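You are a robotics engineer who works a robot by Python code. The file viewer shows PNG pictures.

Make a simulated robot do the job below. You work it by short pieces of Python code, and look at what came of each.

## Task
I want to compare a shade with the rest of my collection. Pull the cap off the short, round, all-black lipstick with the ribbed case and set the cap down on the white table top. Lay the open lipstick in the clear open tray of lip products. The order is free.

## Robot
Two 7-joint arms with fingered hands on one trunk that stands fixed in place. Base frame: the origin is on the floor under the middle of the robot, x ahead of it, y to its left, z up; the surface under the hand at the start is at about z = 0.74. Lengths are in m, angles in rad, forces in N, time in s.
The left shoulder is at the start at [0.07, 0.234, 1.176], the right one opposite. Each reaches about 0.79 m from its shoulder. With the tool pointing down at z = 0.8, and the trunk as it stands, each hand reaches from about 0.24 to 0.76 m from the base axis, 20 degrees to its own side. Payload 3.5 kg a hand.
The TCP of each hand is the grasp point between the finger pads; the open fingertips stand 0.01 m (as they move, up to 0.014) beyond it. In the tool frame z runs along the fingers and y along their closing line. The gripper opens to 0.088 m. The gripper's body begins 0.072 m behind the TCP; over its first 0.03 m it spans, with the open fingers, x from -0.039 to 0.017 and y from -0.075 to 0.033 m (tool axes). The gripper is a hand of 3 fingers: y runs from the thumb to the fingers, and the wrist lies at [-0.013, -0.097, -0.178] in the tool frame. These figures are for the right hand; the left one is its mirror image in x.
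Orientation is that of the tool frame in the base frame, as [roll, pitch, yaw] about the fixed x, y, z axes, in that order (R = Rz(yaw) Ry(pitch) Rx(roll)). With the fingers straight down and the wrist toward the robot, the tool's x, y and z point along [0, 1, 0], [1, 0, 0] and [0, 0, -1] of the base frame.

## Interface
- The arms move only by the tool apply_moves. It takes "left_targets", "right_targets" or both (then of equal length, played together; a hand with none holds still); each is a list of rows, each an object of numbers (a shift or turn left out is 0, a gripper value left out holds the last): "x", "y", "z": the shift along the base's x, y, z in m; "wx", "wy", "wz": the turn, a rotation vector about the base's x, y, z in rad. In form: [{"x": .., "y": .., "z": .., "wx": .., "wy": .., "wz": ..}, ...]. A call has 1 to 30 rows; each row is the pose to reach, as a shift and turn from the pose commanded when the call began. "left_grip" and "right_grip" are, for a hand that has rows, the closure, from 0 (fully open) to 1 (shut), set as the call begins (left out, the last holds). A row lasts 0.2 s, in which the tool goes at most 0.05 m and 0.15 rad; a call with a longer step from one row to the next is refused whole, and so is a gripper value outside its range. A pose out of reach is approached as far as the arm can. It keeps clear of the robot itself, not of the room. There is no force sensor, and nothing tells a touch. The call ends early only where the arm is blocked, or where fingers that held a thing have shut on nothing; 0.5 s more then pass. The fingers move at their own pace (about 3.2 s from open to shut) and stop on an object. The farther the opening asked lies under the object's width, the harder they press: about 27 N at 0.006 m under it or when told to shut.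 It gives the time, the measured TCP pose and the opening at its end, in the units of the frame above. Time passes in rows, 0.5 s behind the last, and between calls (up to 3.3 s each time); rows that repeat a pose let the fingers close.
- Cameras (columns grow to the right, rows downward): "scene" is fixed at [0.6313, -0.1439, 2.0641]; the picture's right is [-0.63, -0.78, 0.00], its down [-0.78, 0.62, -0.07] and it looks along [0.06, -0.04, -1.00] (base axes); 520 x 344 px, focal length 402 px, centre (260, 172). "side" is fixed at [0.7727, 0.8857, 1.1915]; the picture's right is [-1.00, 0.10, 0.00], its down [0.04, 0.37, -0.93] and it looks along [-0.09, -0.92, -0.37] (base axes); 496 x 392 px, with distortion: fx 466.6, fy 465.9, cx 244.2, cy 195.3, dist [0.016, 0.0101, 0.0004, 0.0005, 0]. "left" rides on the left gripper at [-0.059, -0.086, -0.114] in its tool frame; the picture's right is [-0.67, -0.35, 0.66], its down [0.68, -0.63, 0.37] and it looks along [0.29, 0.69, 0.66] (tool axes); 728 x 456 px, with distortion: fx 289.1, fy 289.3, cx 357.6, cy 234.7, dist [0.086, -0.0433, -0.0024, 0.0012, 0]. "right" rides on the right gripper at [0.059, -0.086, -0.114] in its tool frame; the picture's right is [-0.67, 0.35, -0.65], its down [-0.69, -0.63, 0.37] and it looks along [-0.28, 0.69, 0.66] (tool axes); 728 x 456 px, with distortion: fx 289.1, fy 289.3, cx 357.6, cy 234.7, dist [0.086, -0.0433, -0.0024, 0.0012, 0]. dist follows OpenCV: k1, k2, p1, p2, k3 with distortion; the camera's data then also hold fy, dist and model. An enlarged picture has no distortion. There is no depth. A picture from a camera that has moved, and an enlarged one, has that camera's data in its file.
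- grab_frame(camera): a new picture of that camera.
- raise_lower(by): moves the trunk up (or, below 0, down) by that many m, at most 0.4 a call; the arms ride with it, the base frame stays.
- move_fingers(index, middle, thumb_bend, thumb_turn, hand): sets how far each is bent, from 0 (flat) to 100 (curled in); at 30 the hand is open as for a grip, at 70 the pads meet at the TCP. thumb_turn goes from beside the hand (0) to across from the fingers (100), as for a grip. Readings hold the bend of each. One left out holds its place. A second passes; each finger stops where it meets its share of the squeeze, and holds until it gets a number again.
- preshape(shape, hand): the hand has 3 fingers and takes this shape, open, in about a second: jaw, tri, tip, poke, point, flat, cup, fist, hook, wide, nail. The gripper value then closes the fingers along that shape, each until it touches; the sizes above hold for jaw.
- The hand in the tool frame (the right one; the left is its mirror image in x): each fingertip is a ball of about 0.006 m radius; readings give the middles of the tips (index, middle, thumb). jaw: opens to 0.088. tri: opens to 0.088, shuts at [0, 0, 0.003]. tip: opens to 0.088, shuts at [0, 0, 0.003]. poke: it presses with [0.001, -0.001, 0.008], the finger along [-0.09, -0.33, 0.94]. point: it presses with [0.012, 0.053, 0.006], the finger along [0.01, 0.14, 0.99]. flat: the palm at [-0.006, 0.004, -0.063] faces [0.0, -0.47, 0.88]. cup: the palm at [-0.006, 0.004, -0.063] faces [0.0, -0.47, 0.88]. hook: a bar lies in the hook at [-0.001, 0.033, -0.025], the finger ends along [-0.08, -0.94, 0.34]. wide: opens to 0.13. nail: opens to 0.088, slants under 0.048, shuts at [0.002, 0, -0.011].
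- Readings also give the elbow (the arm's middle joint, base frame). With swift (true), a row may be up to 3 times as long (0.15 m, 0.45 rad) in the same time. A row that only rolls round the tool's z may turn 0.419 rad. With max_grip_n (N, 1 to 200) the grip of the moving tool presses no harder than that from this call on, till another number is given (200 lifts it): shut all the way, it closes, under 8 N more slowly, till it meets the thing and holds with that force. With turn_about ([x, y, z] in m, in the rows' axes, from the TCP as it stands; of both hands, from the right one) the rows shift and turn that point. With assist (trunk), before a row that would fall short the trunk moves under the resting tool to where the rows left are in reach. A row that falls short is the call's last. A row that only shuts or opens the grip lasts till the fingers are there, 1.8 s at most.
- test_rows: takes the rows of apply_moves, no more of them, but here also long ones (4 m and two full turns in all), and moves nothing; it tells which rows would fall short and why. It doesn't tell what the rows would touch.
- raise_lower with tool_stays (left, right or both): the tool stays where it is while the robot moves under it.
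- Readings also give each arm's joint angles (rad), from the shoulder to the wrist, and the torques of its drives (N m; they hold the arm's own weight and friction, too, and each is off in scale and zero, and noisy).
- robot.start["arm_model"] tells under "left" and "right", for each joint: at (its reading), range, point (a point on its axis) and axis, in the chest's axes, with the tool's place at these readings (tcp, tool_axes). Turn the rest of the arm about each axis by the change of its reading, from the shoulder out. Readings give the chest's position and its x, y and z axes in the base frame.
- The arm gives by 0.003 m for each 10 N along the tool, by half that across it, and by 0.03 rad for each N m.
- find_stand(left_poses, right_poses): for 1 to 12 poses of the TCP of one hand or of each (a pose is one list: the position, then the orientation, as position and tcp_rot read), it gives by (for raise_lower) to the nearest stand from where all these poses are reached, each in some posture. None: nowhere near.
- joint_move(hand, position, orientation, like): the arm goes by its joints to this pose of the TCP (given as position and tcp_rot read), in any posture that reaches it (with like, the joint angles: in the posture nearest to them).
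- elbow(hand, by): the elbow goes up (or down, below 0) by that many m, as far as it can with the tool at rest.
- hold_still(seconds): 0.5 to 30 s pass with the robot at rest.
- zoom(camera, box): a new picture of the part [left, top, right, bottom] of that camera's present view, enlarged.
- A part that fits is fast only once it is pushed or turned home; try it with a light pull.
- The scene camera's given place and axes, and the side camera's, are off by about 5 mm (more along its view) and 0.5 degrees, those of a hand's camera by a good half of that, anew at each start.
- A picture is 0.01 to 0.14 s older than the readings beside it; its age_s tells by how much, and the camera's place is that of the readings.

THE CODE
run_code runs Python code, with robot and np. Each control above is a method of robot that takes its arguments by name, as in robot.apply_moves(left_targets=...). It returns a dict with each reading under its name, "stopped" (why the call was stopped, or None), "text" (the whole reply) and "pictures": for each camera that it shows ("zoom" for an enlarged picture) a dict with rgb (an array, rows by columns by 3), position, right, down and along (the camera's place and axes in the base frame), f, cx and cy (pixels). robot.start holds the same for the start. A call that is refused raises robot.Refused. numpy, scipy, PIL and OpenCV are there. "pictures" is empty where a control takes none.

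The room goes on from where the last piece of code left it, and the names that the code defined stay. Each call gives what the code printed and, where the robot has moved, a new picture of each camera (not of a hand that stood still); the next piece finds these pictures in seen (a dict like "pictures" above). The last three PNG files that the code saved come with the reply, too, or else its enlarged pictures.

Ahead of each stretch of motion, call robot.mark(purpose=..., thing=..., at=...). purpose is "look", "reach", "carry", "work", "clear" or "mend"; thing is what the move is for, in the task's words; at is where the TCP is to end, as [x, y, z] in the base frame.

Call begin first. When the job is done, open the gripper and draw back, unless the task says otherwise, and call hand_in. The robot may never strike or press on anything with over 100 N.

Request:
begin()

```text
The code runs in /workdir/runs/start0.
clock: 0.0
left_position: [0.5648, -0.05, 1.0749]
left_tcp_rot: [-3.138, -0.001, 1.57]
left_grip_width: 0.0877
left_shape: jaw
left_bend: [30.0, 30.0, 30.0, 97.0]
left_fingertips: [[-0.0061, 0.049, 0.0019], [0.0089, 0.0499, 0.0028], [-0.0001, -0.0499, 0.0005]]
left_joint angles: [1.662, 0.396, -0.995, 1.407, 1.56, -2.021, 1.894]
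left_joint torques: [19.87, 4.75, 3.91, 0.91, -0.62, -0.23, 0.19]
left_elbow: [0.3731, 0.225, 1.1806]
right_position: [0.3708, -0.4402, 0.9912]
right_tcp_rot: [-3.141, 0.0, 1.569]
right_grip_width: 0.0877
right_shape: jaw
right_bend: [30.0, 30.0, 30.0, 97.0]
right_fingertips: [[0.0054, 0.0487, 0.0024], [-0.0083, 0.0501, 0.0023], [0.0004, -0.0495, 0.0018]]
right_joint angles: [0.201, 2.449, -0.691, 2.253, 1.445, -0.099, 0.857]
right_joint torques: [3.92, 8.93, 3.1, -2.19, 0.07, 0.27, 0.06]
right_elbow: [0.0721, -0.4457, 1.3776]
trunk travel left (down, up): [-0.238, 0.217]
chest position: [0.0104, -0.0011, 1.1606]
chest axes: [[0.9918, 0.0004, -0.1275], [-0.0002, 1.0, 0.0016], [0.1275, -0.0015, 0.9918]]
at 0 s; pictures: scene, right, left, side
```

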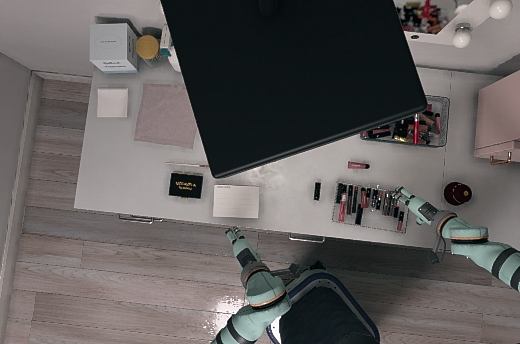

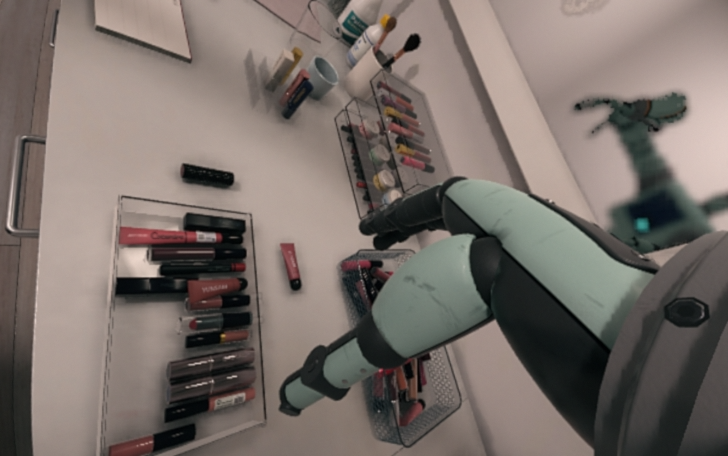

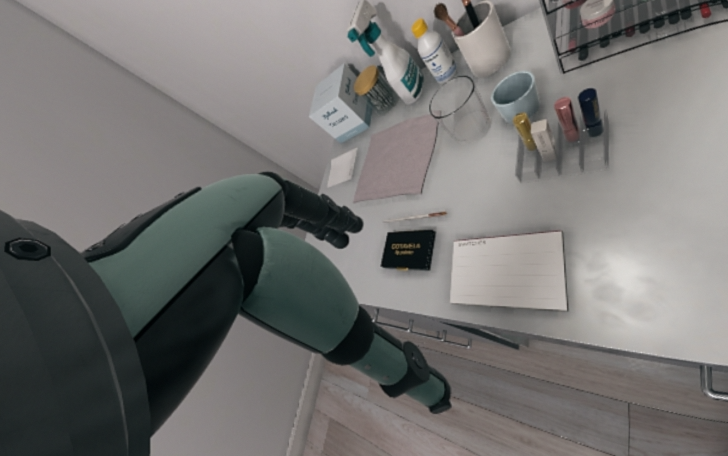

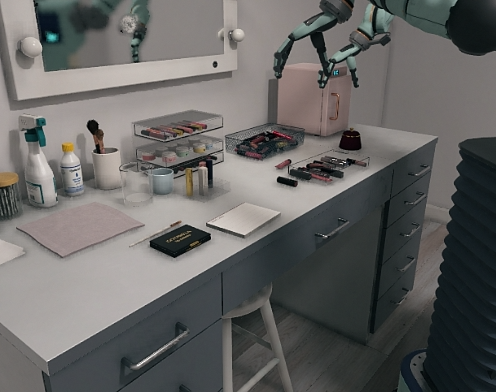

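```python
import numpy as np
from PIL import Image
print(robot.start.keys())
for k,v in robot.start['pictures'].items():
    print(k,{a:(b if a!='rgb' else b.shape) for a,b in v.items()})
print(robot.start['arm_model'])
def sv(r,name,key='zoom'):
    p=r['pictures'][key]
    Image.fromarray(p['rgb']).save(name)
    print(name,{a:(b if a!='rgb' else b.shape) for a,b in p.items()})
    return p
z1=sv(robot.zoom(camera='scene',box=[300,150,430,240]),'z1.png')
z2=sv(robot.zoom(camera='right',box=[160,140,260,210]),'z2.png')
z3=sv(robot.zoom(camera='side',box=[265,135,385,205]),'z3.png')
```

```text
dict_keys(['stopped', 'text', 'clock', 'left_position', 'left_tcp_rot', 'left_grip_width', 'left_shape', 'left_bend', 'left_fingertips', 'left_joint angles', 'left_joint torques', 'left_elbow', 'right_position', 'right_tcp_rot', 'right_grip_width', 'right_shape', 'right_bend', 'right_fingertips', 'right_joint angles', 'right_joint torques', 'right_elbow', 'trunk travel left (down, up)', 'chest position', 'chest axes', 'pictures', 'arm_model'])
scene {'position': array([ 0.6313, -0.1439,  2.0641]), 'right': array([-0.6263, -0.7796,  0.    ]), 'down': array([-0.7777,  0.6247, -0.0707]), 'along': array([ 0.0551, -0.0443, -0.9975]), 'f': 401.9, 'cx': 260.0, 'cy': 172.0, 'age_s': 0.022, 'rgb': (344, 520, 3)}
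right {'position': array([ 0.2839, -0.3815,  1.1066]), 'right': array([ 0.3485, -0.6708,  0.6547]), 'down': array([-0.6304, -0.6847, -0.3659]), 'along': array([ 0.6936, -0.2852, -0.6614]), 'f': 289.1, 'cx': 357.6, 'cy': 234.7, 'fy': 289.3, 'dist': array([ 0.086 , -0.0433, -0.0024,  0.0012,  0.    ]), 'model': 'radial', 'age_s': 0.021, 'rgb': (456, 728, 3)}
left {'position': array([ 0.4777, -0.1084,  1.19  ]), 'right': array([-0.3487, -0.6692, -0.6562]), 'down': array([-0.6311,  0.6853, -0.3636]), 'along': array([ 0.693 ,  0.2874, -0.6612]), 'f': 289.1, 'cx': 357.6, 'cy': 234.7, 'fy': 289.3, 'dist': array([ 0.086 , -0.0433, -0.0024,  0.0012,  0.    ]), 'model': 'radial', 'age_s': 0.023, 'rgb': (456, 728, 3)}
side {'position': array([0.7727, 0.8857, 1.1915]), 'right': array([-0.9953,  0.0968,  0.    ]), 'down': array([ 0.0362,  0.372 , -0.9275]), 'along': array([-0.0897, -0.9232, -0.3737]), 'f': 466.6, 'cx': 244.2, 'cy': 195.3, 'fy': 465.9, 'dist': array([0.016 , 0.0101, 0.0004, 0.0005, 0.    ]), 'model': 'radial', 'age_s': 0.039, 'rgb': (392, 496, 3)}
{'left': {'at': [1.6619, 0.39654, -0.99397, 1.40656, 1.55963, -2.02127, 1.89316], 'range': [[-1.15192, 2.96706], [-0.40143, 2.56563], [-2.56563, 2.56563], [0.03491, 2.51327], [-2.86234, 2.86234], [-2.86234, 2.86234], [-3.00197, 3.00197]], 'point': [[0.0367, 0.1748, 0.0006], [0.0565, 0.2358, 0.0213], [0.146, 0.2417, 0.032], [0.3558, 0.2278, 0.0648], [0.4014, 0.1486, 0.094], [0.4386, -0.0333, 0.1516], [0.4771, -0.0334, 0.1123]], 'axis': [[0.0006, -0.9558, -0.294], [-0.0936, -0.2928, 0.9516], [-0.9909, -0.0652, -0.1175], [0.1311, -0.2748, -0.9525], [-0.1914, 0.9357, -0.2963], [-0.9367, 0.2739, -0.218], [-0.6998, 0.0015, 0.7143]], 'slides': [False, False, False, False, False, False, False], 'tcp': [0.5576, -0.0464, -0.0122], 'tool_axes':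 [[0.0, 1.0, -0.0021], [0.9917, 0.0003, 0.129], [0.129, -0.0021, -0.9917]]}, 'right': {'at': [0.20054, 2.4487, -0.69132, 2.25339, 1.44443, -0.09913, 0.85643], 'range': [[-1.15192, 2.96706], [-0.40143, 2.56563], [-2.56563, 2.56563], [0.03491, 2.51327], [-2.86234, 2.86234], [-2.86234, 2.86234], [-3.00197, 3.00197]], 'point': [[0.0367, -0.1712, 0.0012], [0.0406, -0.2385, 0.0017], [0.0306, -0.2964, 0.0703], [0.0321, -0.4442, 0.2233], [0.1129, -0.4611, 0.1744], [0.2565, -0.4493, 0.0439], [0.295, -0.4494, 0.0046]], 'axis': [[-0.001, -0.9549, 0.297], [-0.9794, -0.059, -0.1929], [-0.111, -0.6408, 0.7596], [0.4948, 0.6272, 0.6015], [0.7388, 0.0608, -0.6712], [0.8165, -0.5682, 0.1021], [0.7001, -0.0026, -0.7141]], 'slides': [False, False, False, False, False, False, False], 'tcp': [0.3756, -0.4371, -0.1199], 'tool_axes': [[0.0014, 1.0, -0.0022], [0.9916, -0.0011, 0.1294], [0.1294, -0.0024, -0.9916]]}}
z1.png {'position': array([ 0.6313, -0.1439,  2.0641]), 'right': array([-0.6263, -0.7796,  0.    ]), 'down': array([-0.7777,  0.6247, -0.0707]), 'along': array([ 0.0551, -0.0443, -0.9975]), 'f': 1536.1, 'cx': -141.3, 'cy': 84.1, 'age_s': 0.022, 'rgb': (344, 520, 3)}
z2.png {'position': array([ 0.2839, -0.3815,  1.1066]), 'right': array([ 0.3485, -0.6708,  0.6547]), 'down': array([-0.6304, -0.6847, -0.3659]), 'along': array([ 0.6936, -0.2852, -0.6614]), 'f': 1895.3, 'cx': 1308.9, 'cy': 608.6, 'age_s': 0.021, 'rgb': (453, 728, 3)}
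z3.png {'position': array([0.7727, 0.8857, 1.1915]), 'right': array([-0.9953,  0.0968,  0.    ]), 'down': array([ 0.0362,  0.372 , -0.9275]), 'along': array([-0.0897, -0.9232, -0.3737]), 'f': 1933.6, 'cx': -86.3, 'cy': 298.8, 'age_s': 0.039, 'rgb': (388, 496, 3)}
at 0 s; pictures: z1.png, z2.png, z3.png
```

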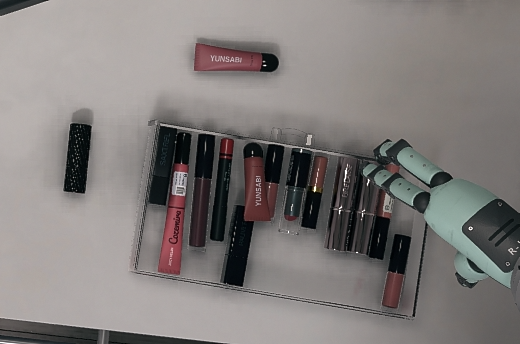

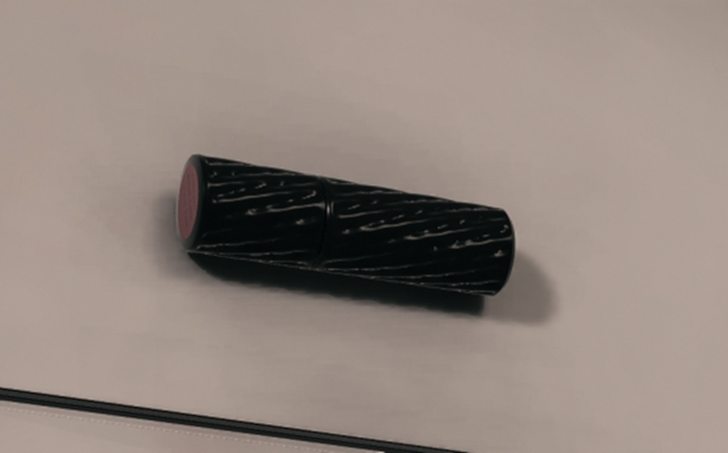

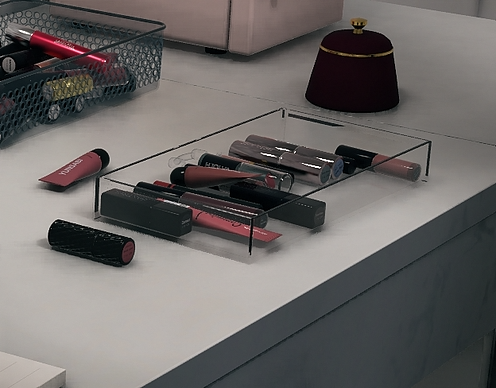

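```python
z4=sv(robot.zoom(camera='scene',box=[300,175,340,205]),'z4.png')
z5=sv(robot.zoom(camera='left',box=[490,60,640,190]),'z5.png')
z6=sv(robot.zoom(camera='side',box=[268,165,308,195]),'z6.png')
```

```text
z4.png {'position': array([ 0.6313, -0.1439,  2.0641]), 'right': array([-0.6263, -0.7796,  0.    ]), 'down': array([-0.7777,  0.6247, -0.0707]), 'along': array([ 0.0551, -0.0443, -0.9975]), 'f': 4608.3, 'cx': -428.0, 'cy': -34.4, 'age_s': 0.022, 'rgb': (344, 520, 3)}
z5.png {'position': array([ 0.4777, -0.1084,  1.19  ]), 'right': array([-0.3487, -0.6692, -0.6562]), 'down': array([-0.6311,  0.6853, -0.3636]), 'along': array([ 0.693 ,  0.2874, -0.6612]), 'f': 1041.8, 'cx': -352.2, 'cy': 605.1, 'age_s': 0.023, 'rgb': (453, 728, 3)}
z6.png {'position': array([0.7727, 0.8857, 1.1915]), 'right': array([-0.9953,  0.0968,  0.    ]), 'down': array([ 0.0362,  0.372 , -0.9275]), 'along': array([-0.0897, -0.9232, -0.3737]), 'f': 5792.9, 'cx': -295.5, 'cy': 384.4, 'age_s': 0.039, 'rgb': (388, 496, 3)}
at 0 s; pictures: z4.png, z5.png, z6.png
```

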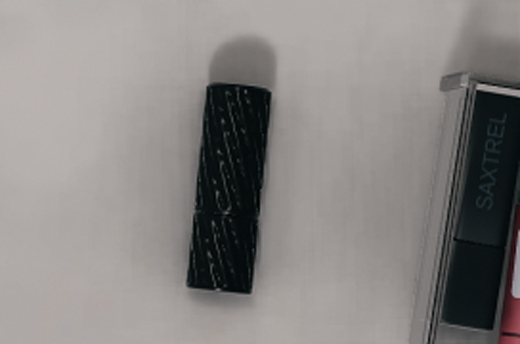

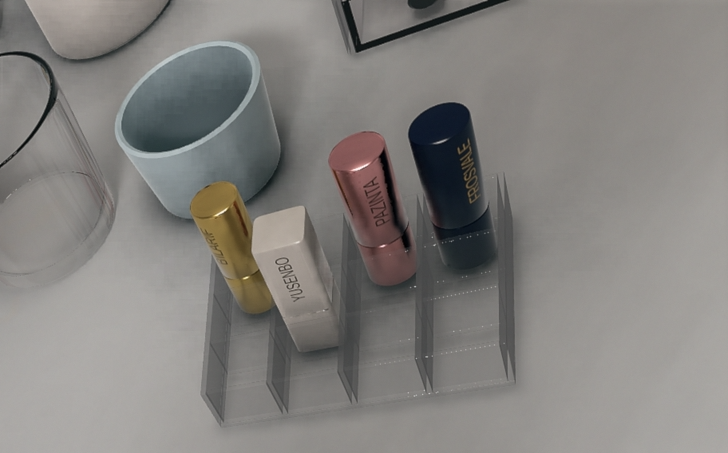

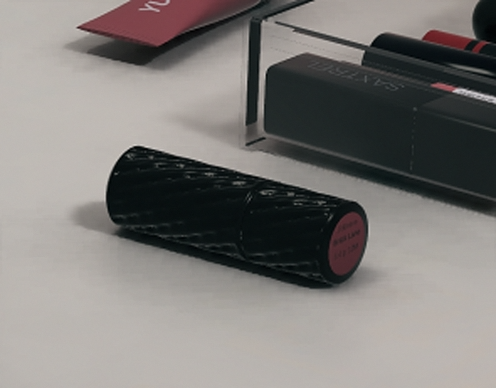

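```python
z7=sv(robot.zoom(camera='right',box=[80,170,330,456]),'z7.png')
z8=sv(robot.zoom(camera='scene',box=[325,175,415,240]),'z8.png')
z9=sv(robot.zoom(camera='side',box=[280,140,380,195]),'z9.png')
```

```text
z7.png {'position': array([ 0.2839, -0.3815,  1.1066]), 'right': array([ 0.3485, -0.6708,  0.6547]), 'down': array([-0.6304, -0.6847, -0.3659]), 'along': array([ 0.6936, -0.2852, -0.6614]), 'f': 467.6, 'cx': 604.5, 'cy': 103.8, 'age_s': 0.021, 'rgb': (453, 728, 3)}
z8.png {'position': array([ 0.6313, -0.1439,  2.0641]), 'right': array([-0.6263, -0.7796,  0.    ]), 'down': array([-0.7777,  0.6247, -0.0707]), 'along': array([ 0.0551, -0.0443, -0.9975]), 'f': 2126.9, 'cx': -322.2, 'cy': -15.9, 'age_s': 0.022, 'rgb': (344, 520, 3)}
z9.png {'position': array([0.7727, 0.8857, 1.1915]), 'right': array([-0.9953,  0.0968,  0.    ]), 'down': array([ 0.0362,  0.372 , -0.9275]), 'along': array([-0.0897, -0.9232, -0.3737]), 'f': 2320.9, 'cx': -178.2, 'cy': 332.4, 'age_s': 0.039, 'rgb': (388, 496, 3)}
at 0 s; pictures: z7.png, z8.png, z9.png
```

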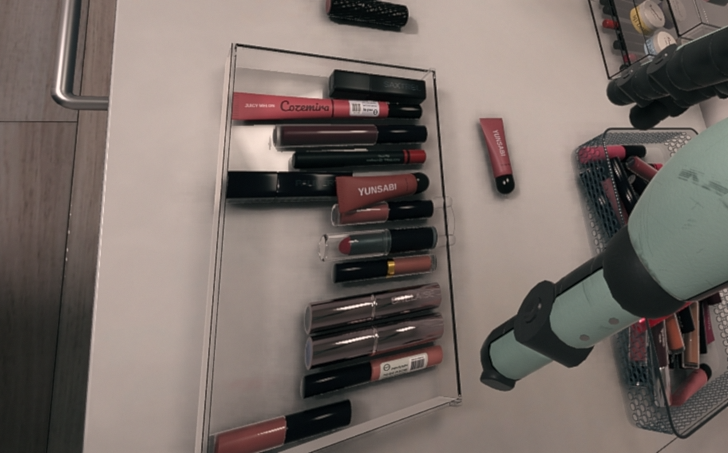

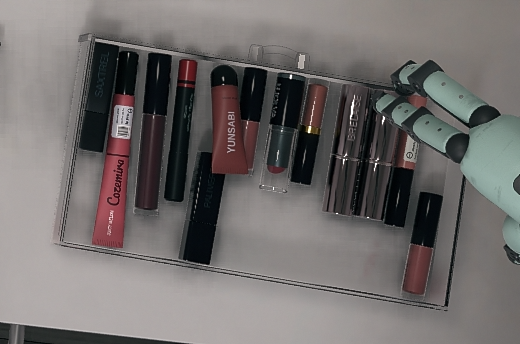

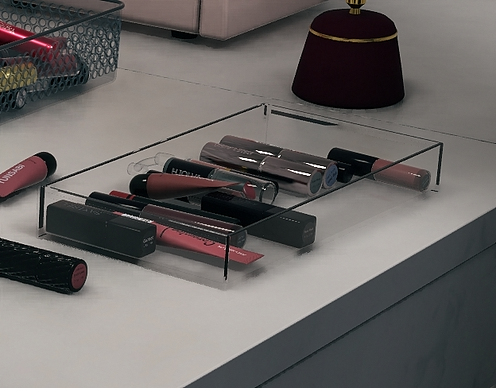

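```python
import cv2
from scipy.spatial.transform import Rotation as Rot
np.set_printoptions(precision=4,suppress=True,linewidth=160)
def ray(p,u,v):
    if 'dist' in p:
        K=np.array([[p['f'],0,p['cx']],[0,p.get('fy',p['f']),p['cy']],[0,0,1]])
        x,y=cv2.undistortPoints(np.array([[[u,v]]],float),K,np.array(p['dist']))[0,0]
    else:
        x=(u-p['cx'])/p['f'];y=(v-p['cy'])/p['f']
    d=np.array(p['along'])+x*np.array(p['right'])+y*np.array(p['down'])
    return np.array(p['position']),d/np.linalg.norm(d)
def onz(p,u,v,z):
    o,d=ray(p,u,v);return o+d*(z-o[2])/d[2]
def tri(*obs):
    A=np.zeros((3,3));b=np.zeros(3);R=[]
    for p,u,v in obs:
        o,d=ray(p,u,v);M=np.eye(3)-np.outer(d,d);A+=M;b+=M@o;R.append((o,M))
    X=np.linalg.solve(A,b)
    return X,[round(float(np.linalg.norm(M@(X-o))),4) for o,M in R]
def proj(p,X):
    X=np.atleast_2d(X)-p['position']
    c=np.stack([X@p['right'],X@p['down'],X@p['along']],1)
    x=c[:,0]/c[:,2];y=c[:,1]/c[:,2]
    if 'dist' in p:
        k1,k2,p1,p2,k3=p['dist'];r2=x*x+y*y;s=1+k1*r2+k2*r2**2+k3*r2**3
        x,y=x*s+2*p1*x*y+p2*(r2+2*x*x),y*s+p1*(r2+2*y*y)+2*p2*x*y
    return np.stack([p['f']*x+p['cx'],p.get('fy',p['f'])*y+p['cy']],1)
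print('base centre',tri((z2,188,202),(z6,346,243),(z4,220,291)))
print('cap end centre',tri((z2,503,251),(z6,126,187),(z4,239,87)))
print('tray rim corners')
print('back-left',tri((z7,434,70),(z8,92,38),(z9,43,186)))
print('front-left',tri((z7,234,44),(z8,62,241),(z9,227,236)))
print('front-right',tri((z8,447,309),(z9,441,143)))
print('back-right',tri((z7,459,398),(z9,266,104)))
print('bottom FL',tri((z8,54,243),(z9,226,290)))
print('bottom BL',tri((z8,80,38),(z9,42,236)))
for z in (0.745,0.75,0.755):
    print(z,[onz(*a,z) for a in [(z2,188,202),(z6,346,243),(z4,220,291)]])
    print(z,[onz(*a,z) for a in [(z2,503,251),(z6,126,187),(z4,239,87)]])
print('seam',onz(z4,226,215,0.75),'width',np.linalg.norm(onz(z4,194,212,0.75)-onz(z4,259,218,0.75)))
S0=robot.start['pictures']
print('table edge',onz(S0['scene'],75,208,0.74),onz(S0['scene'],430,248,0.74))
```

```text
base centre (array([ 0.5162, -0.2868,  0.7452]), [0.0016, 0.001, 0.0016])
cap end centre (array([ 0.5586, -0.3287,  0.7451]), [0.0011, 0.001, 0.0015])
tray rim corners
back-left (array([ 0.5203, -0.3779,  0.7674]), [0.001, 0.0014, 0.0009])
front-left (array([ 0.4351, -0.2835,  0.7663]), [0.0028, 0.0019, 0.0015])
front-right (array([ 0.2588, -0.4416,  0.7653]), [0.0014, 0.0014])
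back-right (array([ 0.3429, -0.5403,  0.7637]), [0.0001, 0.0001])
bottom FL (array([ 0.4337, -0.2844,  0.7344]), [0.0011, 0.0011])
bottom BL (array([ 0.5207, -0.3776,  0.7359]), [0.0003, 0.0003])
0.745 [array([ 0.516 , -0.2852,  0.745 ]), array([ 0.5173, -0.2864,  0.745 ]), array([ 0.5157, -0.2884,  0.745 ])]
0.745 [array([ 0.5598, -0.3278,  0.745 ]), array([ 0.5595, -0.3266,  0.745 ]), array([ 0.5573, -0.3296,  0.745 ])]
0.75 [array([ 0.5128, -0.2865,  0.75  ]), array([ 0.5202, -0.2733,  0.75  ]), array([ 0.5161, -0.2878,  0.75  ])]
0.75 [array([ 0.556 , -0.3286,  0.75  ]), array([ 0.5619, -0.313 ,  0.75  ]), array([ 0.5576, -0.3289,  0.75  ])]
0.755 [array([ 0.5096, -0.2878,  0.755 ]), array([ 0.523 , -0.2601,  0.755 ]), array([ 0.5165, -0.2873,  0.755 ])]
0.755 [array([ 0.5522, -0.3293,  0.755 ]), array([ 0.5643, -0.2995,  0.755 ]), array([ 0.5579, -0.3282,  0.755 ])]
seam [ 0.5317 -0.3029  0.75  ] width 0.0185725910652107
table edge [0.9924 0.3448 0.74  ] [ 0.1638 -0.4791  0.74  ]
at 0 s; pictures: none, as the robot has not moved
```

```python
from scipy.optimize import least_squares
AM=robot.start['arm_model']
def fk(hand,q,rd,pts=False):
    m=AM[hand];R=np.eye(3);t=np.zeros(3);P=[]
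    for i in range(7):
        p=np.array(m['point'][i]);ax=np.array(m['axis'][i]);ax=ax/np.linalg.norm(ax)
        P.append(R@p+t)
        Ri=Rot.from_rotvec(ax*(q[i]-m['at'][i])).as_matrix()
        t=R@(p-Ri@p)+t;R=R@Ri
    C=np.array(rd['chest axes']).T;c=np.array(rd['chest position'])
    pos=C@(R@np.array(m['tcp'])+t)+c;Rt=C@R@np.array(m['tool_axes']).T
    if pts:return pos,Rt,np.array([C@p+c for p in P])
    return pos,Rt
def ik(hand,P,R,q0,rd,w=0.003):
    rg=np.array(AM[hand]['range']);q0=np.clip(q0,rg[:,0]+1e-3,rg[:,1]-1e-3)
    def f(q):
        p,r=fk(hand,q,rd)
        return np.r_[p-P,0.2*Rot.from_matrix(r@R.T).as_rotvec(),w*(q-q0)]
    s=least_squares(f,q0,bounds=(rg[:,0],rg[:,1]))
    return s.x,np.linalg.norm(s.fun[:6])
def ori(yaw_deg,tilt_deg=0):
    # yaw of tool x; tilt about tool x so that the fingers swing toward tool y
    y=np.radians(yaw_deg);t=np.radians(tilt_deg)
    X=np.array([np.cos(y),np.sin(y),0]);Z=np.array([0,0,-1.]);Y=np.cross(Z,X)
    Z2=np.cos(t)*Z+np.sin(t)*Y
    return np.stack([X,np.cross(Z2,X),Z2],1)
def rpy(R):return list(Rot.from_matrix(R).as_euler('xyz'))
def pose(P,R):return [float(v) for v in list(P)+rpy(R)]
st=robot.start
for h in ('left','right'):
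    print(fk(h,st[h+'_joint angles'],st,True))
Rp=[pose([0.523,-0.2935,0.748],ori(135.6)),pose([0.47,-0.21,0.88],ori(175,65)),pose([0.34,-0.40,0.75],ori(60)),pose([0.34,-0.40,0.75],ori(135))]
Lp=[pose([0.505,-0.213,0.88],ori(-5,65)),pose([0.555,-0.217,0.88],ori(-5,65)),pose([0.55,-0.20,0.748],ori(40,0))]
print(robot.find_stand(right_poses=Rp)['text'])
print(robot.find_stand(left_poses=Lp)['text'])
for p in Lp: print(robot.find_stand(left_poses=[p])['text'])
print(robot.find_stand(left_poses=[pose([0.55,-0.20,0.748],ori(40,15))])['text'])
```

```text
(array([ 0.5615, -0.0476,  1.077 ]), array([[-0.    ,  1.    ,  0.0011],
       [ 1.    ,  0.0001, -0.0004],
       [-0.0003,  0.0011, -1.    ]]), array([[ 0.0468,  0.1737,  1.1568],
       [ 0.0691,  0.2347,  1.1749],
       [ 0.1592,  0.2406,  1.1741],
       [ 0.3715,  0.2266,  1.1798],
       [ 0.4204,  0.1473,  1.2028],
       [ 0.4645, -0.0348,  1.2547],
       [ 0.4976, -0.0348,  1.2108]]))
(array([ 0.368 , -0.4379,  0.9934]), array([[ 0.0016,  1.    ,  0.0029],
       [ 1.    , -0.0016, -0.0005],
       [-0.0004,  0.0029, -1.    ]]), array([[ 0.047 , -0.1723,  1.1568],
       [ 0.0509, -0.2396,  1.1567],
       [ 0.0498, -0.2976,  1.226 ],
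       [ 0.0707, -0.4456,  1.3773],
       [ 0.1447, -0.4624,  1.3186],
       [ 0.2706, -0.4504,  1.171 ],
       [ 0.3038, -0.4504,  1.1271]]))
by: -0.1
by: -0.2
by: -0.2
by: -0.2
by: -0.2
by: -0.2
at 0 s; pictures: scene, side
```

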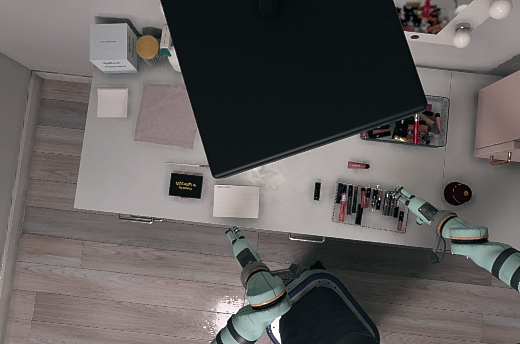

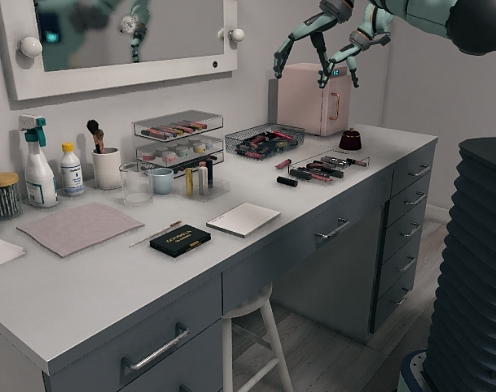

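```python
lo={'chest position':np.array(st['chest position'])+[0,0,-0.2],'chest axes':st['chest axes']}
def track(hand,way,q0,rd,n=12,show=True):
    q=np.array(q0);P0,R0=fk(hand,q,rd)
    for P,R in way:
        rv=Rot.from_matrix(R@R0.T).as_rotvec();em=0
        for t in np.linspace(0,1,n+1)[1:]:
            q,e=ik(hand,P0+t*(np.array(P)-P0),Rot.from_rotvec(rv*t).as_matrix()@R0,q,rd);em=max(em,e)
        P0,R0=np.array(P),R
        pts=fk(hand,q,rd,True)[2]
        if show:print(hand,np.round(P,3),'q',np.round(q,2),'err %.4f'%em,'elb',np.round(pts[3],2),'wr',np.round(pts[5],2))
    return q
for Ph,psi,tr,tl in [((0.47,-0.21,0.88),-5,65,65),((0.46,-0.20,0.88),10,60,70),((0.48,-0.20,0.88),15,55,75),((0.44,-0.12,0.88),0,65,65)]:
    print(Ph,psi,tr,tl)
    u=np.array([np.cos(np.radians(psi)),np.sin(np.radians(psi)),0]);Ph=np.array(Ph)
    track('right',[([0.523,-0.2935,0.748],ori(135.6)),(Ph,ori(180+psi,tr)),([0.34,-0.40,0.75],ori(135)),([0.34,-0.40,0.75],ori(60))],st['right_joint angles'],lo)
    track('left',[(Ph+0.035*u,ori(psi,tl)),(Ph+0.065*u,ori(psi,tl)),([0.55,-0.20,0.748],ori(30,10))],st['left_joint angles'],lo)
# tray frame
FL=np.array([0.4345,-0.284,0]);FR=np.array([0.2588,-0.4416,0])
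e1=(FR-FL)/np.linalg.norm(FR-FL);e2=np.cross([0,0,1],e1)
print(e1,e2,np.linalg.norm(FR-FL))
def rect(p,z,a0=-0.02,a1=0.26,b0=-0.03,b1=0.15,s=3500):
    A,B=np.meshgrid(np.arange(a0,a1,1/s),np.arange(b1,b0,-1/s))
    X=FL+A[...,None]*e1+B[...,None]*e2+[0,0,z]
    uv=proj(p,X.reshape(-1,3)).reshape(A.shape+(2,)).astype(np.float32)
    im=cv2.remap(p['rgb'],uv[...,0],uv[...,1],cv2.INTER_CUBIC).copy()
    for a in np.arange(np.ceil(a0/0.02)*0.02,a1,0.02):
        x=int((a-a0)*s);cv2.line(im,(x,0),(x,im.shape[0]),(0,200,255),1);cv2.putText(im,'%d'%round(a*1000),(x+2,12),0,0.4,(255,255,0))
    for b in np.arange(np.ceil(b0/0.02)*0.02,b1,0.02):
        y=int((b1-b)*s);cv2.line(im,(0,y),(im.shape[1],y),(0,200,255),1);cv2.putText(im,'%d'%round(b*1000),(2,y-2),0,0.4,(255,255,0))
    return im
Image.fromarray(rect(z8,0.745)).save('r1.png');Image.fromarray(rect(z7,0.745)).save('r2.png')
```

```text
(0.47, -0.21, 0.88) -5 65 65
right [ 0.523 -0.294  0.748] q [ 0.78  1.24 -0.55  1.73  1.89 -1.25  0.06] err 0.0002 elb [ 0.21 -0.5   0.9 ] wr [ 0.46 -0.37  0.93]
right [ 0.47 -0.21  0.88] q [ 0.53  0.73  0.07  1.59  2.86 -1.54 -0.71] err 0.0000 elb [ 0.2  -0.43  0.76] wr [ 0.47 -0.41  0.87]
right [ 0.34 -0.4   0.75] q [-0.35  1.27  0.51  2.11  2.09 -1.37 -0.15] err 0.0000 elb [ 0.   -0.53  0.89] wr [ 0.28 -0.48  0.93]
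right [ 0.34 -0.4   0.75] q [-0.35  1.45  0.35  2.48  1.32 -1.68  1.85] err 0.0000 elb [ 0.02 -0.54  0.93] wr [ 0.25 -0.36  0.93]
left [ 0.505 -0.213  0.88 ] q [ 1.13 -0.04 -0.4   1.02  2.35 -1.07 -1.07] err 0.0003 elb [0.31 0.16 0.81] wr [ 0.54 -0.01  0.87]
left [ 0.535 -0.216  0.88 ] q [ 1.26 -0.07 -0.32  0.75  2.44 -1.19 -1.16] err 0.0000 elb [0.33 0.14 0.84] wr [ 0.57 -0.02  0.87]
left [ 0.55  -0.2    0.748] q [ 1.49  0.12 -1.09  1.03  1.39 -0.94  0.38] err 0.0000 elb [0.35 0.16 0.9 ] wr [ 0.5  -0.08  0.91]
(0.46, -0.2, 0.88) 10 60 70
right [ 0.523 -0.294  0.748] q [ 0.78  1.24 -0.55  1.73  1.89 -1.25  0.06] err 0.0002 elb [ 0.21 -0.5   0.9 ] wr [ 0.46 -0.37  0.93]
right [ 0.46 -0.2   0.88] q [ 0.73  0.4   0.36  1.48  2.86 -2.24 -0.12] err 0.0080 elb [ 0.25 -0.34  0.75] wr [ 0.5  -0.4   0.89]
right [ 0.34 -0.4   0.75] q [ 0.07  0.72  0.65  2.14  2.22 -2.33  0.29] err 0.0000 elb [ 0.06 -0.45  0.74] wr [ 0.28 -0.48  0.93]
right [ 0.34 -0.4   0.75] q [ 0.02  0.72  0.41  2.51  1.51 -2.49  1.7 ] err 0.0000 elb [ 0.05 -0.45  0.74] wr [ 0.25 -0.36  0.93]
left [ 0.494 -0.194  0.88 ] q [ 1.17  0.35 -1.    1.43  0.1   0.33  0.84] err 0.0000 elb [0.34 0.26 0.83] wr [0.47 0.01 0.85]
left [ 0.524 -0.189  0.88 ] q [ 1.23  0.34 -1.02  1.29  0.08  0.45  0.84] err 0.0000 elb [0.34 0.25 0.85] wr [0.5  0.01 0.85]
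left [ 0.55  -0.2    0.748] q [ 2.19 -0.03 -2.44  1.02  0.71  0.27  1.84] err 0.0001 elb [0.32 0.08 1.06] wr [ 0.5  -0.08  0.91]
(0.48, -0.2, 0.88) 15 55 75
right [ 0.523 -0.294  0.748] q [ 0.78  1.24 -0.55  1.73  1.89 -1.25  0.06] err 0.0002 elb [ 0.21 -0.5   0.9 ] wr [ 0.46 -0.37  0.93]
right [ 0.48 -0.2   0.88] q [ 0.82  0.45  0.29  1.37  2.86 -2.31 -0.12] err 0.0201 elb [ 0.28 -0.34  0.77] wr [ 0.53 -0.39  0.91]
right [ 0.34 -0.4   0.75] q [ 0.05  0.75  0.63  2.14  2.19 -2.25  0.25] err 0.0103 elb [ 0.06 -0.46  0.75] wr [ 0.28 -0.48  0.93]
right [ 0.34 -0.4   0.75] q [-0.    0.78  0.4   2.51  1.49 -2.42  1.7 ] err 0.0000 elb [ 0.05 -0.46  0.75] wr [ 0.25 -0.36  0.93]
left [ 0.514 -0.191  0.88 ] q [ 1.04  0.23 -0.82  1.37 -0.2   0.36  0.93] err 0.0000 elb [0.31 0.24 0.79] wr [0.48 0.   0.83]
left [ 0.543 -0.183  0.88 ] q [ 1.1   0.22 -0.81  1.24 -0.21  0.47  0.92] err 0.0000 elb [0.32 0.23 0.81] wr [0.5  0.01 0.83]
left [ 0.55  -0.2    0.748] q [ 2.17 -0.01 -2.4   1.02  0.57  0.24  1.94] err 0.0001 elb [0.32 0.09 1.06] wr [ 0.5  -0.08  0.91]
(0.44, -0.12, 0.88) 0 65 65
right [ 0.523 -0.294  0.748] q [ 0.78  1.24 -0.55  1.73  1.89 -1.25  0.06] err 0.0002 elb [ 0.21 -0.5   0.9 ] wr [ 0.46 -0.37  0.93]
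right [ 0.44 -0.12  0.88] q [ 0.54  0.67 -0.1   1.78  2.73 -1.32 -0.76] err 0.0000 elb [ 0.2  -0.41  0.75] wr [ 0.45 -0.32  0.87]
right [ 0.34 -0.4   0.75] q [-0.42  1.35  0.52  2.11  2.1  -1.26 -0.21] err 0.0000 elb [-0.   -0.54  0.91] wr [ 0.28 -0.48  0.93]
right [ 0.34 -0.4   0.75] q [-0.42  1.54  0.38  2.48  1.29 -1.59  1.88] err 0.0000 elb [ 0.03 -0.54  0.96] wr [ 0.25 -0.36  0.93]
left [ 0.475 -0.12   0.88 ] q [ 1.44  0.68 -1.4   1.56  0.51  0.66  0.6 ] err 0.0001 elb [0.35 0.33 0.93] wr [0.49 0.08 0.87]
left [ 0.505 -0.12   0.88 ] q [ 1.49  0.64 -1.45  1.4   0.46  0.78  0.65] err 0.0000 elb [0.36 0.31 0.94] wr [0.52 0.08 0.87]
left [ 0.55  -0.2    0.748] q [ 2.22 -0.06 -2.52  1.02  0.9   0.31  1.7 ] err 0.0001 elb [0.31 0.07 1.06] wr [ 0.5  -0.08  0.91]
[-0.7444 -0.6677  0.    ] [ 0.6677 -0.7444  0.    ] 0.23602595196291448
at 0 s; pictures: r1.png, r2.png
```

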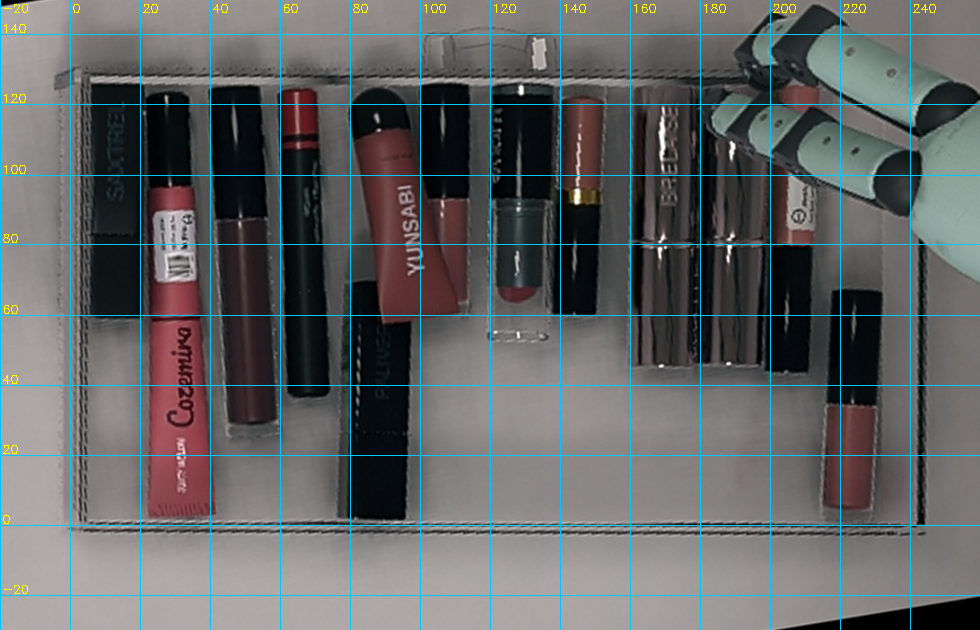

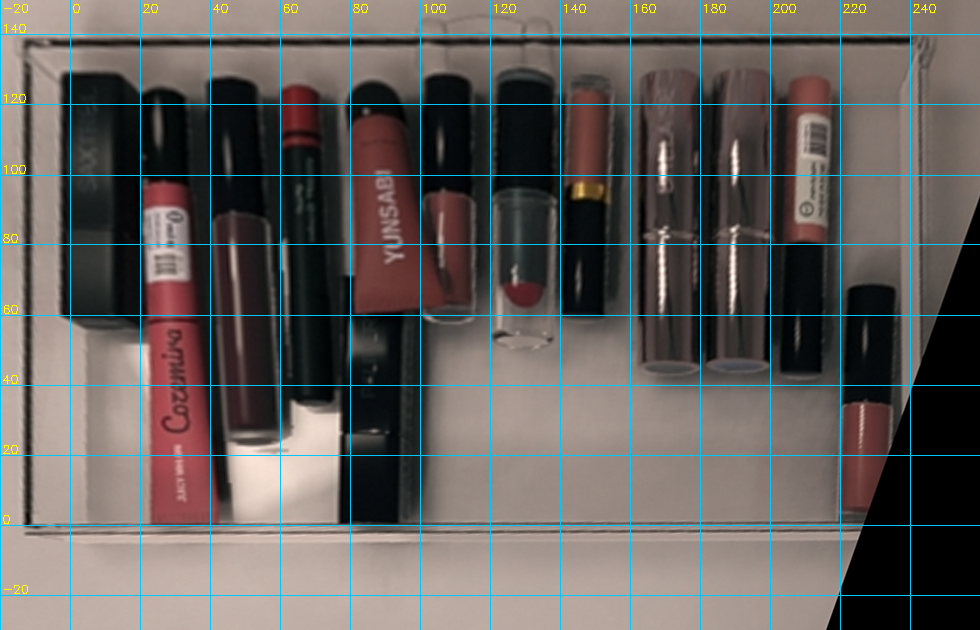

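```python
zs=sv(robot.zoom(camera='side',box=[262,0,400,105]),'zs.png')
def toolR(rd,h):return Rot.from_euler('xyz',rd[h+'_tcp_rot']).as_matrix()
def rectp(p,O,ea,eb,a0,a1,b0,b1,s=4000,g=0.01):
    A,B=np.meshgrid(np.arange(a0,a1,1/s),np.arange(b1,b0,-1/s))
    X=np.array(O)+A[...,None]*ea+B[...,None]*eb
    uv=proj(p,X.reshape(-1,3)).reshape(A.shape+(2,)).astype(np.float32)
    im=cv2.remap(p['rgb'],uv[...,0],uv[...,1],cv2.INTER_CUBIC)
    im=(255*(im/255.)**0.65).astype(np.uint8);ov=im.copy()
    for a in np.arange(np.ceil(a0/g)*g,a1,g):
        x=int((a-a0)*s);cv2.line(ov,(x,0),(x,im.shape[0]),(255,0,0) if abs(a)<1e-6 else (0,200,255),1);cv2.putText(im,'%d'%round(a*1000),(x+2,12),0,0.4,(255,255,0))
    for b in np.arange(np.ceil(b0/g)*g,b1,g):
        y=int((b1-b)*s);cv2.line(ov,(0,y),(im.shape[1],y),(255,0,0) if abs(b)<1e-6 else (0,200,255),1);cv2.putText(im,'%d'%round(b*1000),(2,y-2),0,0.4,(255,255,0))
    return cv2.addWeighted(im,0.7,ov,0.3,0)
RL=toolR(st,'left')
Image.fromarray(rectp(zs,st['left_position'],RL[:,1],-RL[:,2],-0.12,0.08,-0.03,0.14)).save('r1.png')
```

```text
zs.png {'position': array([0.7727, 0.8857, 1.1915]), 'right': array([-0.9953,  0.0968,  0.    ]), 'down': array([ 0.0362,  0.372 , -0.9275]), 'along': array([-0.0897, -0.9232, -0.3737]), 'f': 1681.5, 'cx': -63.9, 'cy': 707.8, 'age_s': 0.039, 'rgb': (388, 496, 3)}
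at 0 s; pictures: zs.png, r1.png
```

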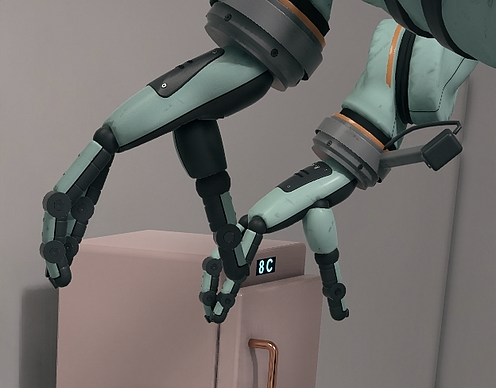

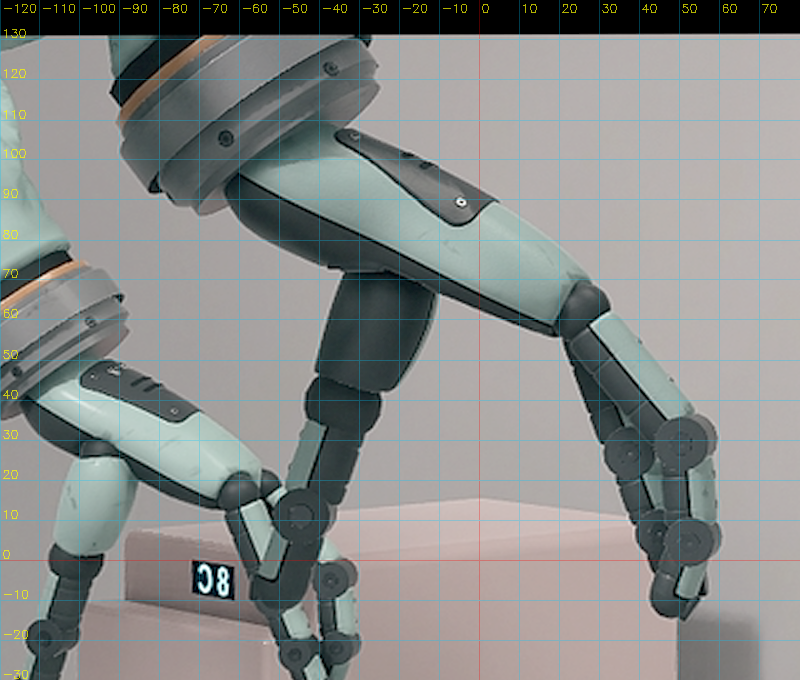

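```python
def up(yawz_deg):
    y=np.radians(yawz_deg);X=np.array([0,0,-1.]);Z=np.array([np.cos(y),np.sin(y),0]);return np.stack([X,np.cross(Z,X),Z],1)
for by in (-0.12,-0.16,-0.2):
  lo={'chest position':np.array(st['chest position'])+[0,0,by],'chest axes':st['chest axes']}
  for Ph,yz in [((0.52,-0.22,0.90),-15)]:
    print(by,Ph,yz);Ph=np.array(Ph)
    q=track('right',[([0.523,-0.2935,0.748],ori(135.6)),(Ph,up(yz))],st['right_joint angles'],lo)
    for yy in (50,135,200): track('right',[([0.35,-0.395,0.75],ori(yy))],q,lo)
    track('left',[(Ph+[0,0,0.035],ori(50)),(Ph+[0,0,0.09],ori(50)),([0.56,-0.19,0.765],ori(50))],st['left_joint angles'],lo)
for p in ([0.56,-0.19,0.765],[0.53,-0.21,0.765],[0.52,-0.22,0.935],[0.52,-0.22,0.99]):
    print(p,robot.find_stand(left_poses=[pose(p,ori(50))])['text'])
def row(dp,dR):
    w=Rot.from_matrix(dR).as_rotvec()
    return dict(zip(['x','y','z','wx','wy','wz'],[float(v) for v in list(dp)+list(w)]))
print(robot.test_rows(right_targets=[row(np.array([0.523,-0.2935,0.99])-st['right_position'],ori(135.6)@toolR(st,'right').T)])['text'])
```

```text
-0.12 (0.52, -0.22, 0.9) -15
right [ 0.523 -0.294  0.748] q [ 0.68  1.13 -0.59  1.65  1.74 -1.11 -0.06] err 0.0001 elb [ 0.2  -0.49  0.94] wr [ 0.46 -0.37  0.93]
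right [ 0.52 -0.22  0.9 ] q [ 0.31  0.97 -0.42  2.28 -0.05 -0.66 -0.26] err 0.0000 elb [ 0.13 -0.48  0.86] wr [ 0.32 -0.27  0.91]
right [ 0.35  -0.395  0.75 ] q [ 0.29 -0.24  0.68  2.42  0.42 -2.11  0.6 ] err 0.0000 elb [ 0.11 -0.18  0.75] wr [ 0.27 -0.34  0.93]
right [ 0.35  -0.395  0.75 ] q [-0.39  1.64  0.04  2.02  2.08 -0.65 -0.56] err 0.0003 elb [ 0.04 -0.54  1.06] wr [ 0.29 -0.47  0.93]
right [ 0.35  -0.395  0.75 ] q [ 0.62  1.59 -0.88  1.71  2.69 -1.52 -1.42] err 0.0005 elb [ 0.14 -0.53  1.04] wr [ 0.4  -0.48  0.93]
left [ 0.52  -0.22   0.935] q [ 1.73 -0.   -0.92  0.98  1.41 -1.52  1.02] err 0.0000 elb [0.34 0.11 1.05] wr [ 0.45 -0.15  1.11]
left [ 0.52 -0.22  0.99] q [ 1.84 -0.   -0.85  0.91  1.5  -1.6   1.  ] err 0.0000 elb [0.34 0.1  1.08] wr [ 0.45 -0.15  1.17]
left [ 0.56  -0.19   0.765] q [ 1.45 -0.05 -1.06  0.79  1.16 -1.11  0.76] err 0.0000 elb [0.33 0.12 0.96] wr [ 0.49 -0.12  0.94]
-0.16 (0.52, -0.22, 0.9) -15
right [ 0.523 -0.294  0.748] q [-1.15  2.56  0.75  1.59  2.86 -0.36 -0.87] err 0.0110 elb [ 0.24 -0.43  1.11] wr [ 0.46 -0.36  0.93]
right [ 0.52 -0.22  0.9 ] q [-0.98  2.57  0.62  2.24  2.13  1.35 -2.46] err 0.0003 elb [ 0.23 -0.42  1.14] wr [ 0.32 -0.27  0.91]
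right [ 0.35  -0.395  0.75 ] q [-1.15  2.09  0.51  2.5   2.86  1.49 -1.14] err 0.0542 elb [ 0.12 -0.51  1.09] wr [ 0.21 -0.33  0.88]
right [ 0.35  -0.395  0.75 ] q [ 0.04  2.08 -0.57  2.1   2.86 -0.38 -1.25] err 0.0001 elb [ 0.09 -0.51  1.13] wr [ 0.29 -0.47  0.93]
right [ 0.35  -0.395  0.75 ] q [-1.15  2.14  0.77  1.76  2.86 -1.23 -1.65] err 0.0232 elb [ 0.14 -0.5   1.1 ] wr [ 0.38 -0.46  0.94]
left [ 0.52  -0.22   0.935] q [ 1.8  -0.   -0.86  0.93  1.47 -1.59  1.01] err 0.0000 elb [0.34 0.1  1.03] wr [ 0.45 -0.15  1.11]
left [ 0.52 -0.22  0.99] q [ 1.93 -0.01 -0.8   0.82  1.56 -1.65  0.97] err 0.0000 elb [0.33 0.09 1.07] wr [ 0.45 -0.15  1.17]
left [ 0.56  -0.19   0.765] q [ 1.5  -0.02 -1.02  0.86  1.21 -1.22  0.81] err 0.0000 elb [0.34 0.13 0.94] wr [ 0.49 -0.12  0.94]
-0.2 (0.52, -0.22, 0.9) -15
right [ 0.523 -0.294  0.748] q [ 0.78  1.24 -0.55  1.73  1.89 -1.25  0.06] err 0.0002 elb [ 0.21 -0.5   0.9 ] wr [ 0.46 -0.37  0.93]
right [ 0.52 -0.22  0.9 ] q [ 0.49  1.15 -0.38  2.38  0.25 -0.85 -0.18] err 0.0000 elb [ 0.17 -0.5   0.85] wr [ 0.32 -0.27  0.91]
right [ 0.35  -0.395  0.75 ] q [-0.    1.13  0.19  2.48  1.5  -2.3   2.12] err 0.0218 elb [ 0.06 -0.51  0.83] wr [ 0.27 -0.34  0.93]
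right [ 0.35  -0.395  0.75 ] q [-0.48  1.48  0.49  2.09  2.12 -1.1  -0.27] err 0.0001 elb [ 0.01 -0.54  0.95] wr [ 0.29 -0.47  0.93]
right [ 0.35  -0.395  0.75 ] q [ 0.68  1.72 -0.79  1.78  2.85 -1.66 -1.29] err 0.0006 elb [ 0.12 -0.53  1.  ] wr [ 0.4  -0.48  0.93]
left [ 0.52  -0.22   0.935] q [ 1.89 -0.01 -0.81  0.85  1.53 -1.64  0.99] err 0.0000 elb [0.34 0.1  1.02] wr [ 0.45 -0.15  1.11]
left [ 0.52 -0.22  0.99] q [ 2.04 -0.03 -0.74  0.68  1.61 -1.68  0.91] err 0.0000 elb [0.32 0.08 1.05] wr [ 0.45 -0.15  1.17]
left [ 0.56  -0.19   0.765] q [ 1.56  0.01 -0.97  0.9   1.27 -1.31  0.84] err 0.0000 elb [0.35 0.13 0.92] wr [ 0.49 -0.12  0.94]
[0.56, -0.19, 0.765] by: -0.2
[0.53, -0.21, 0.765] by: -0.2
[0.52, -0.22, 0.935] by: -0.1
[0.52, -0.22, 0.99] by: -0.1
every row is in reach
right fingertips at the last pose, as now bent (base frame): [[0.552, -0.254, 0.989], [0.563, -0.263, 0.988], [0.487, -0.328, 0.99]]
at 0 s; pictures: scene, side
```

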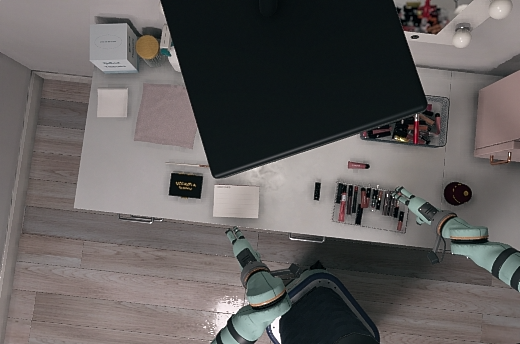

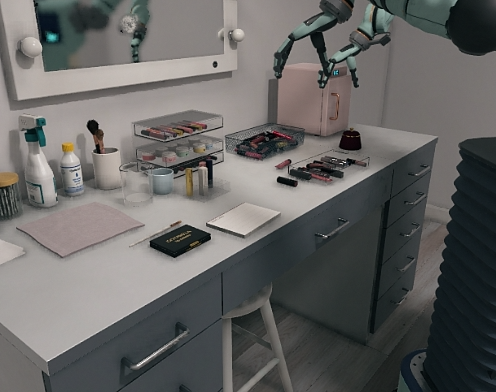

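```python
cmd={h:[np.array(st[h+'_position']),toolR(st,h)] for h in ('left','right')}
def ease(n):
    t=np.linspace(0,1,n+1)[1:];return 0.35*t+0.65*(3*t**2-2*t**3)
def path(h,P,R=None,n=None,via=None,rot_span=(0,1)):
    P0,R0=cmd[h];P=np.array(P,float);R=R0 if R is None else R
    rv=Rot.from_matrix(R@R0.T).as_rotvec()
    C=[P0]+[np.array(v,float) for v in (via or [])]+[P]
    def bez(t):
        c=C
        while len(c)>1:c=[(1-t)*a+t*b for a,b in zip(c,c[1:])]
        return c[0]
    if n is None:
        L=sum(np.linalg.norm(a-b) for a,b in zip(C,C[1:]))
        n=int(max(2,np.ceil(L/0.03),np.ceil(np.linalg.norm(rv)/0.105/(rot_span[1]-rot_span[0]))))
    return [(bez(t),Rot.from_rotvec(rv*np.clip((t-rot_span[0])/(rot_span[1]-rot_span[0]),0,1)).as_matrix()@R0) for t in ease(n)]
def rows(h,pp):
    P0,R0=cmd[h];return [row(P-P0,R@R0.T) for P,R in pp]
def show(r,hs=('left','right')):
    print('stopped',r['stopped'],'clock',r['clock'])
    for h in hs:
        print(h,'pos',r[h+'_position'],'rot',r[h+'_tcp_rot'],'w',r[h+'_grip_width'],'cmd',cmd[h][0],np.round(rpy(cmd[h][1]),3))
        print('  tips',r[h+'_fingertips'],'bend',r[h+'_bend'])
        print('  q',r[h+'_joint angles'],'tau',r[h+'_joint torques'],'elbow',r[h+'_elbow'])
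def go(left=None,right=None,**kw):
    global last
    a={}
    if left:a['left_targets']=rows('left',left)
    if right:a['right_targets']=rows('right',right)
    r=robot.apply_moves(**a,**kw);last=r
    for h,pp in (('left',left),('right',right)):
        if pp:cmd[h]=[pp[-1][0].copy(),pp[-1][1].copy()]
    show(r,[h for h,pp in (('left',left),('right',right)) if pp])
    if r['stopped']:print(r['text'])
    return r
robot.mark(purpose='reach',thing='short, round, all-black ribbed lipstick',at=[0.523,-0.2935,0.75])
r=go(right=path('right',[0.523,-0.2935,0.975],ori(135.6)),right_grip=0.56)
if not r['stopped']:
    r=robot.raise_lower(by=-0.17);last=r
    print(r['text'])
```

```text
stopped None clock 2.8
right pos [0.5211, -0.2931, 0.9759] rot [-3.141, -0.004, 2.365] w 0.0395 cmd [ 0.523  -0.2935  0.975 ] [-3.142  0.     2.367]
  tips [[0.0046, 0.0248, 0.003], [-0.0079, 0.0251, 0.0029], [-0.0001, -0.026, 0.0023]] bend [53.0, 53.0, 51.0, 100.0]
  q [0.803, 1.258, -0.494, 1.765, 1.93, -1.333, 0.14] tau [10.03, 8.73, 6.08, 1.13, 0.19, 0.4, 0.01] elbow [0.2079, -0.4983, 1.1084]
clock: 5.4
left_position: [0.5619, -0.0499, 0.9067]
left_tcp_rot: [-3.138, 0.002, 1.57]
left_grip_width: 0.0877
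left_shape: jaw
left_bend: [30.0, 30.0, 30.0, 97.0]
left_fingertips: [[-0.0061, 0.049, 0.0019], [0.0089, 0.0499, 0.0028], [-0.0001, -0.0499, 0.0005]]
left_joint angles: [2.194, 0.642, -1.279, 1.723, 1.868, -1.963, 2.194]
left_joint torques: [17.41, 5.07, 3.35, -0.68, -0.73, -0.22, 0.04]
left_elbow: [0.4326, 0.2468, 1.067]
right_position: [0.5208, -0.292, 0.8079]
right_tcp_rot: [-3.14, -0.004, 2.363]
right_grip_width: 0.0395
right_shape: jaw
right_bend: [53.0, 53.0, 51.0, 100.0]
right_fingertips: [[0.0046, 0.0248, 0.003], [-0.0079, 0.0251, 0.0029], [-0.0001, -0.026, 0.0023]]
right_joint angles: [0.766, 1.682, -0.297, 2.07, 2.058, -1.084, 0.159]
right_joint torques: [6.94, 9.43, 5.98, -0.64, 0.1, 0.34, -0.01]
right_elbow: [0.2219, -0.5294, 0.989]
trunk travel left (down, up): [-0.068, 0.387]
chest position: [0.0888, -0.002, 0.9702]
chest axes: [[0.9233, 0.0005, -0.384], [0.0, 1.0, 0.0014], [0.384, -0.0013, 0.9233]]
at 5 s; pictures: scene, right, left, side
```

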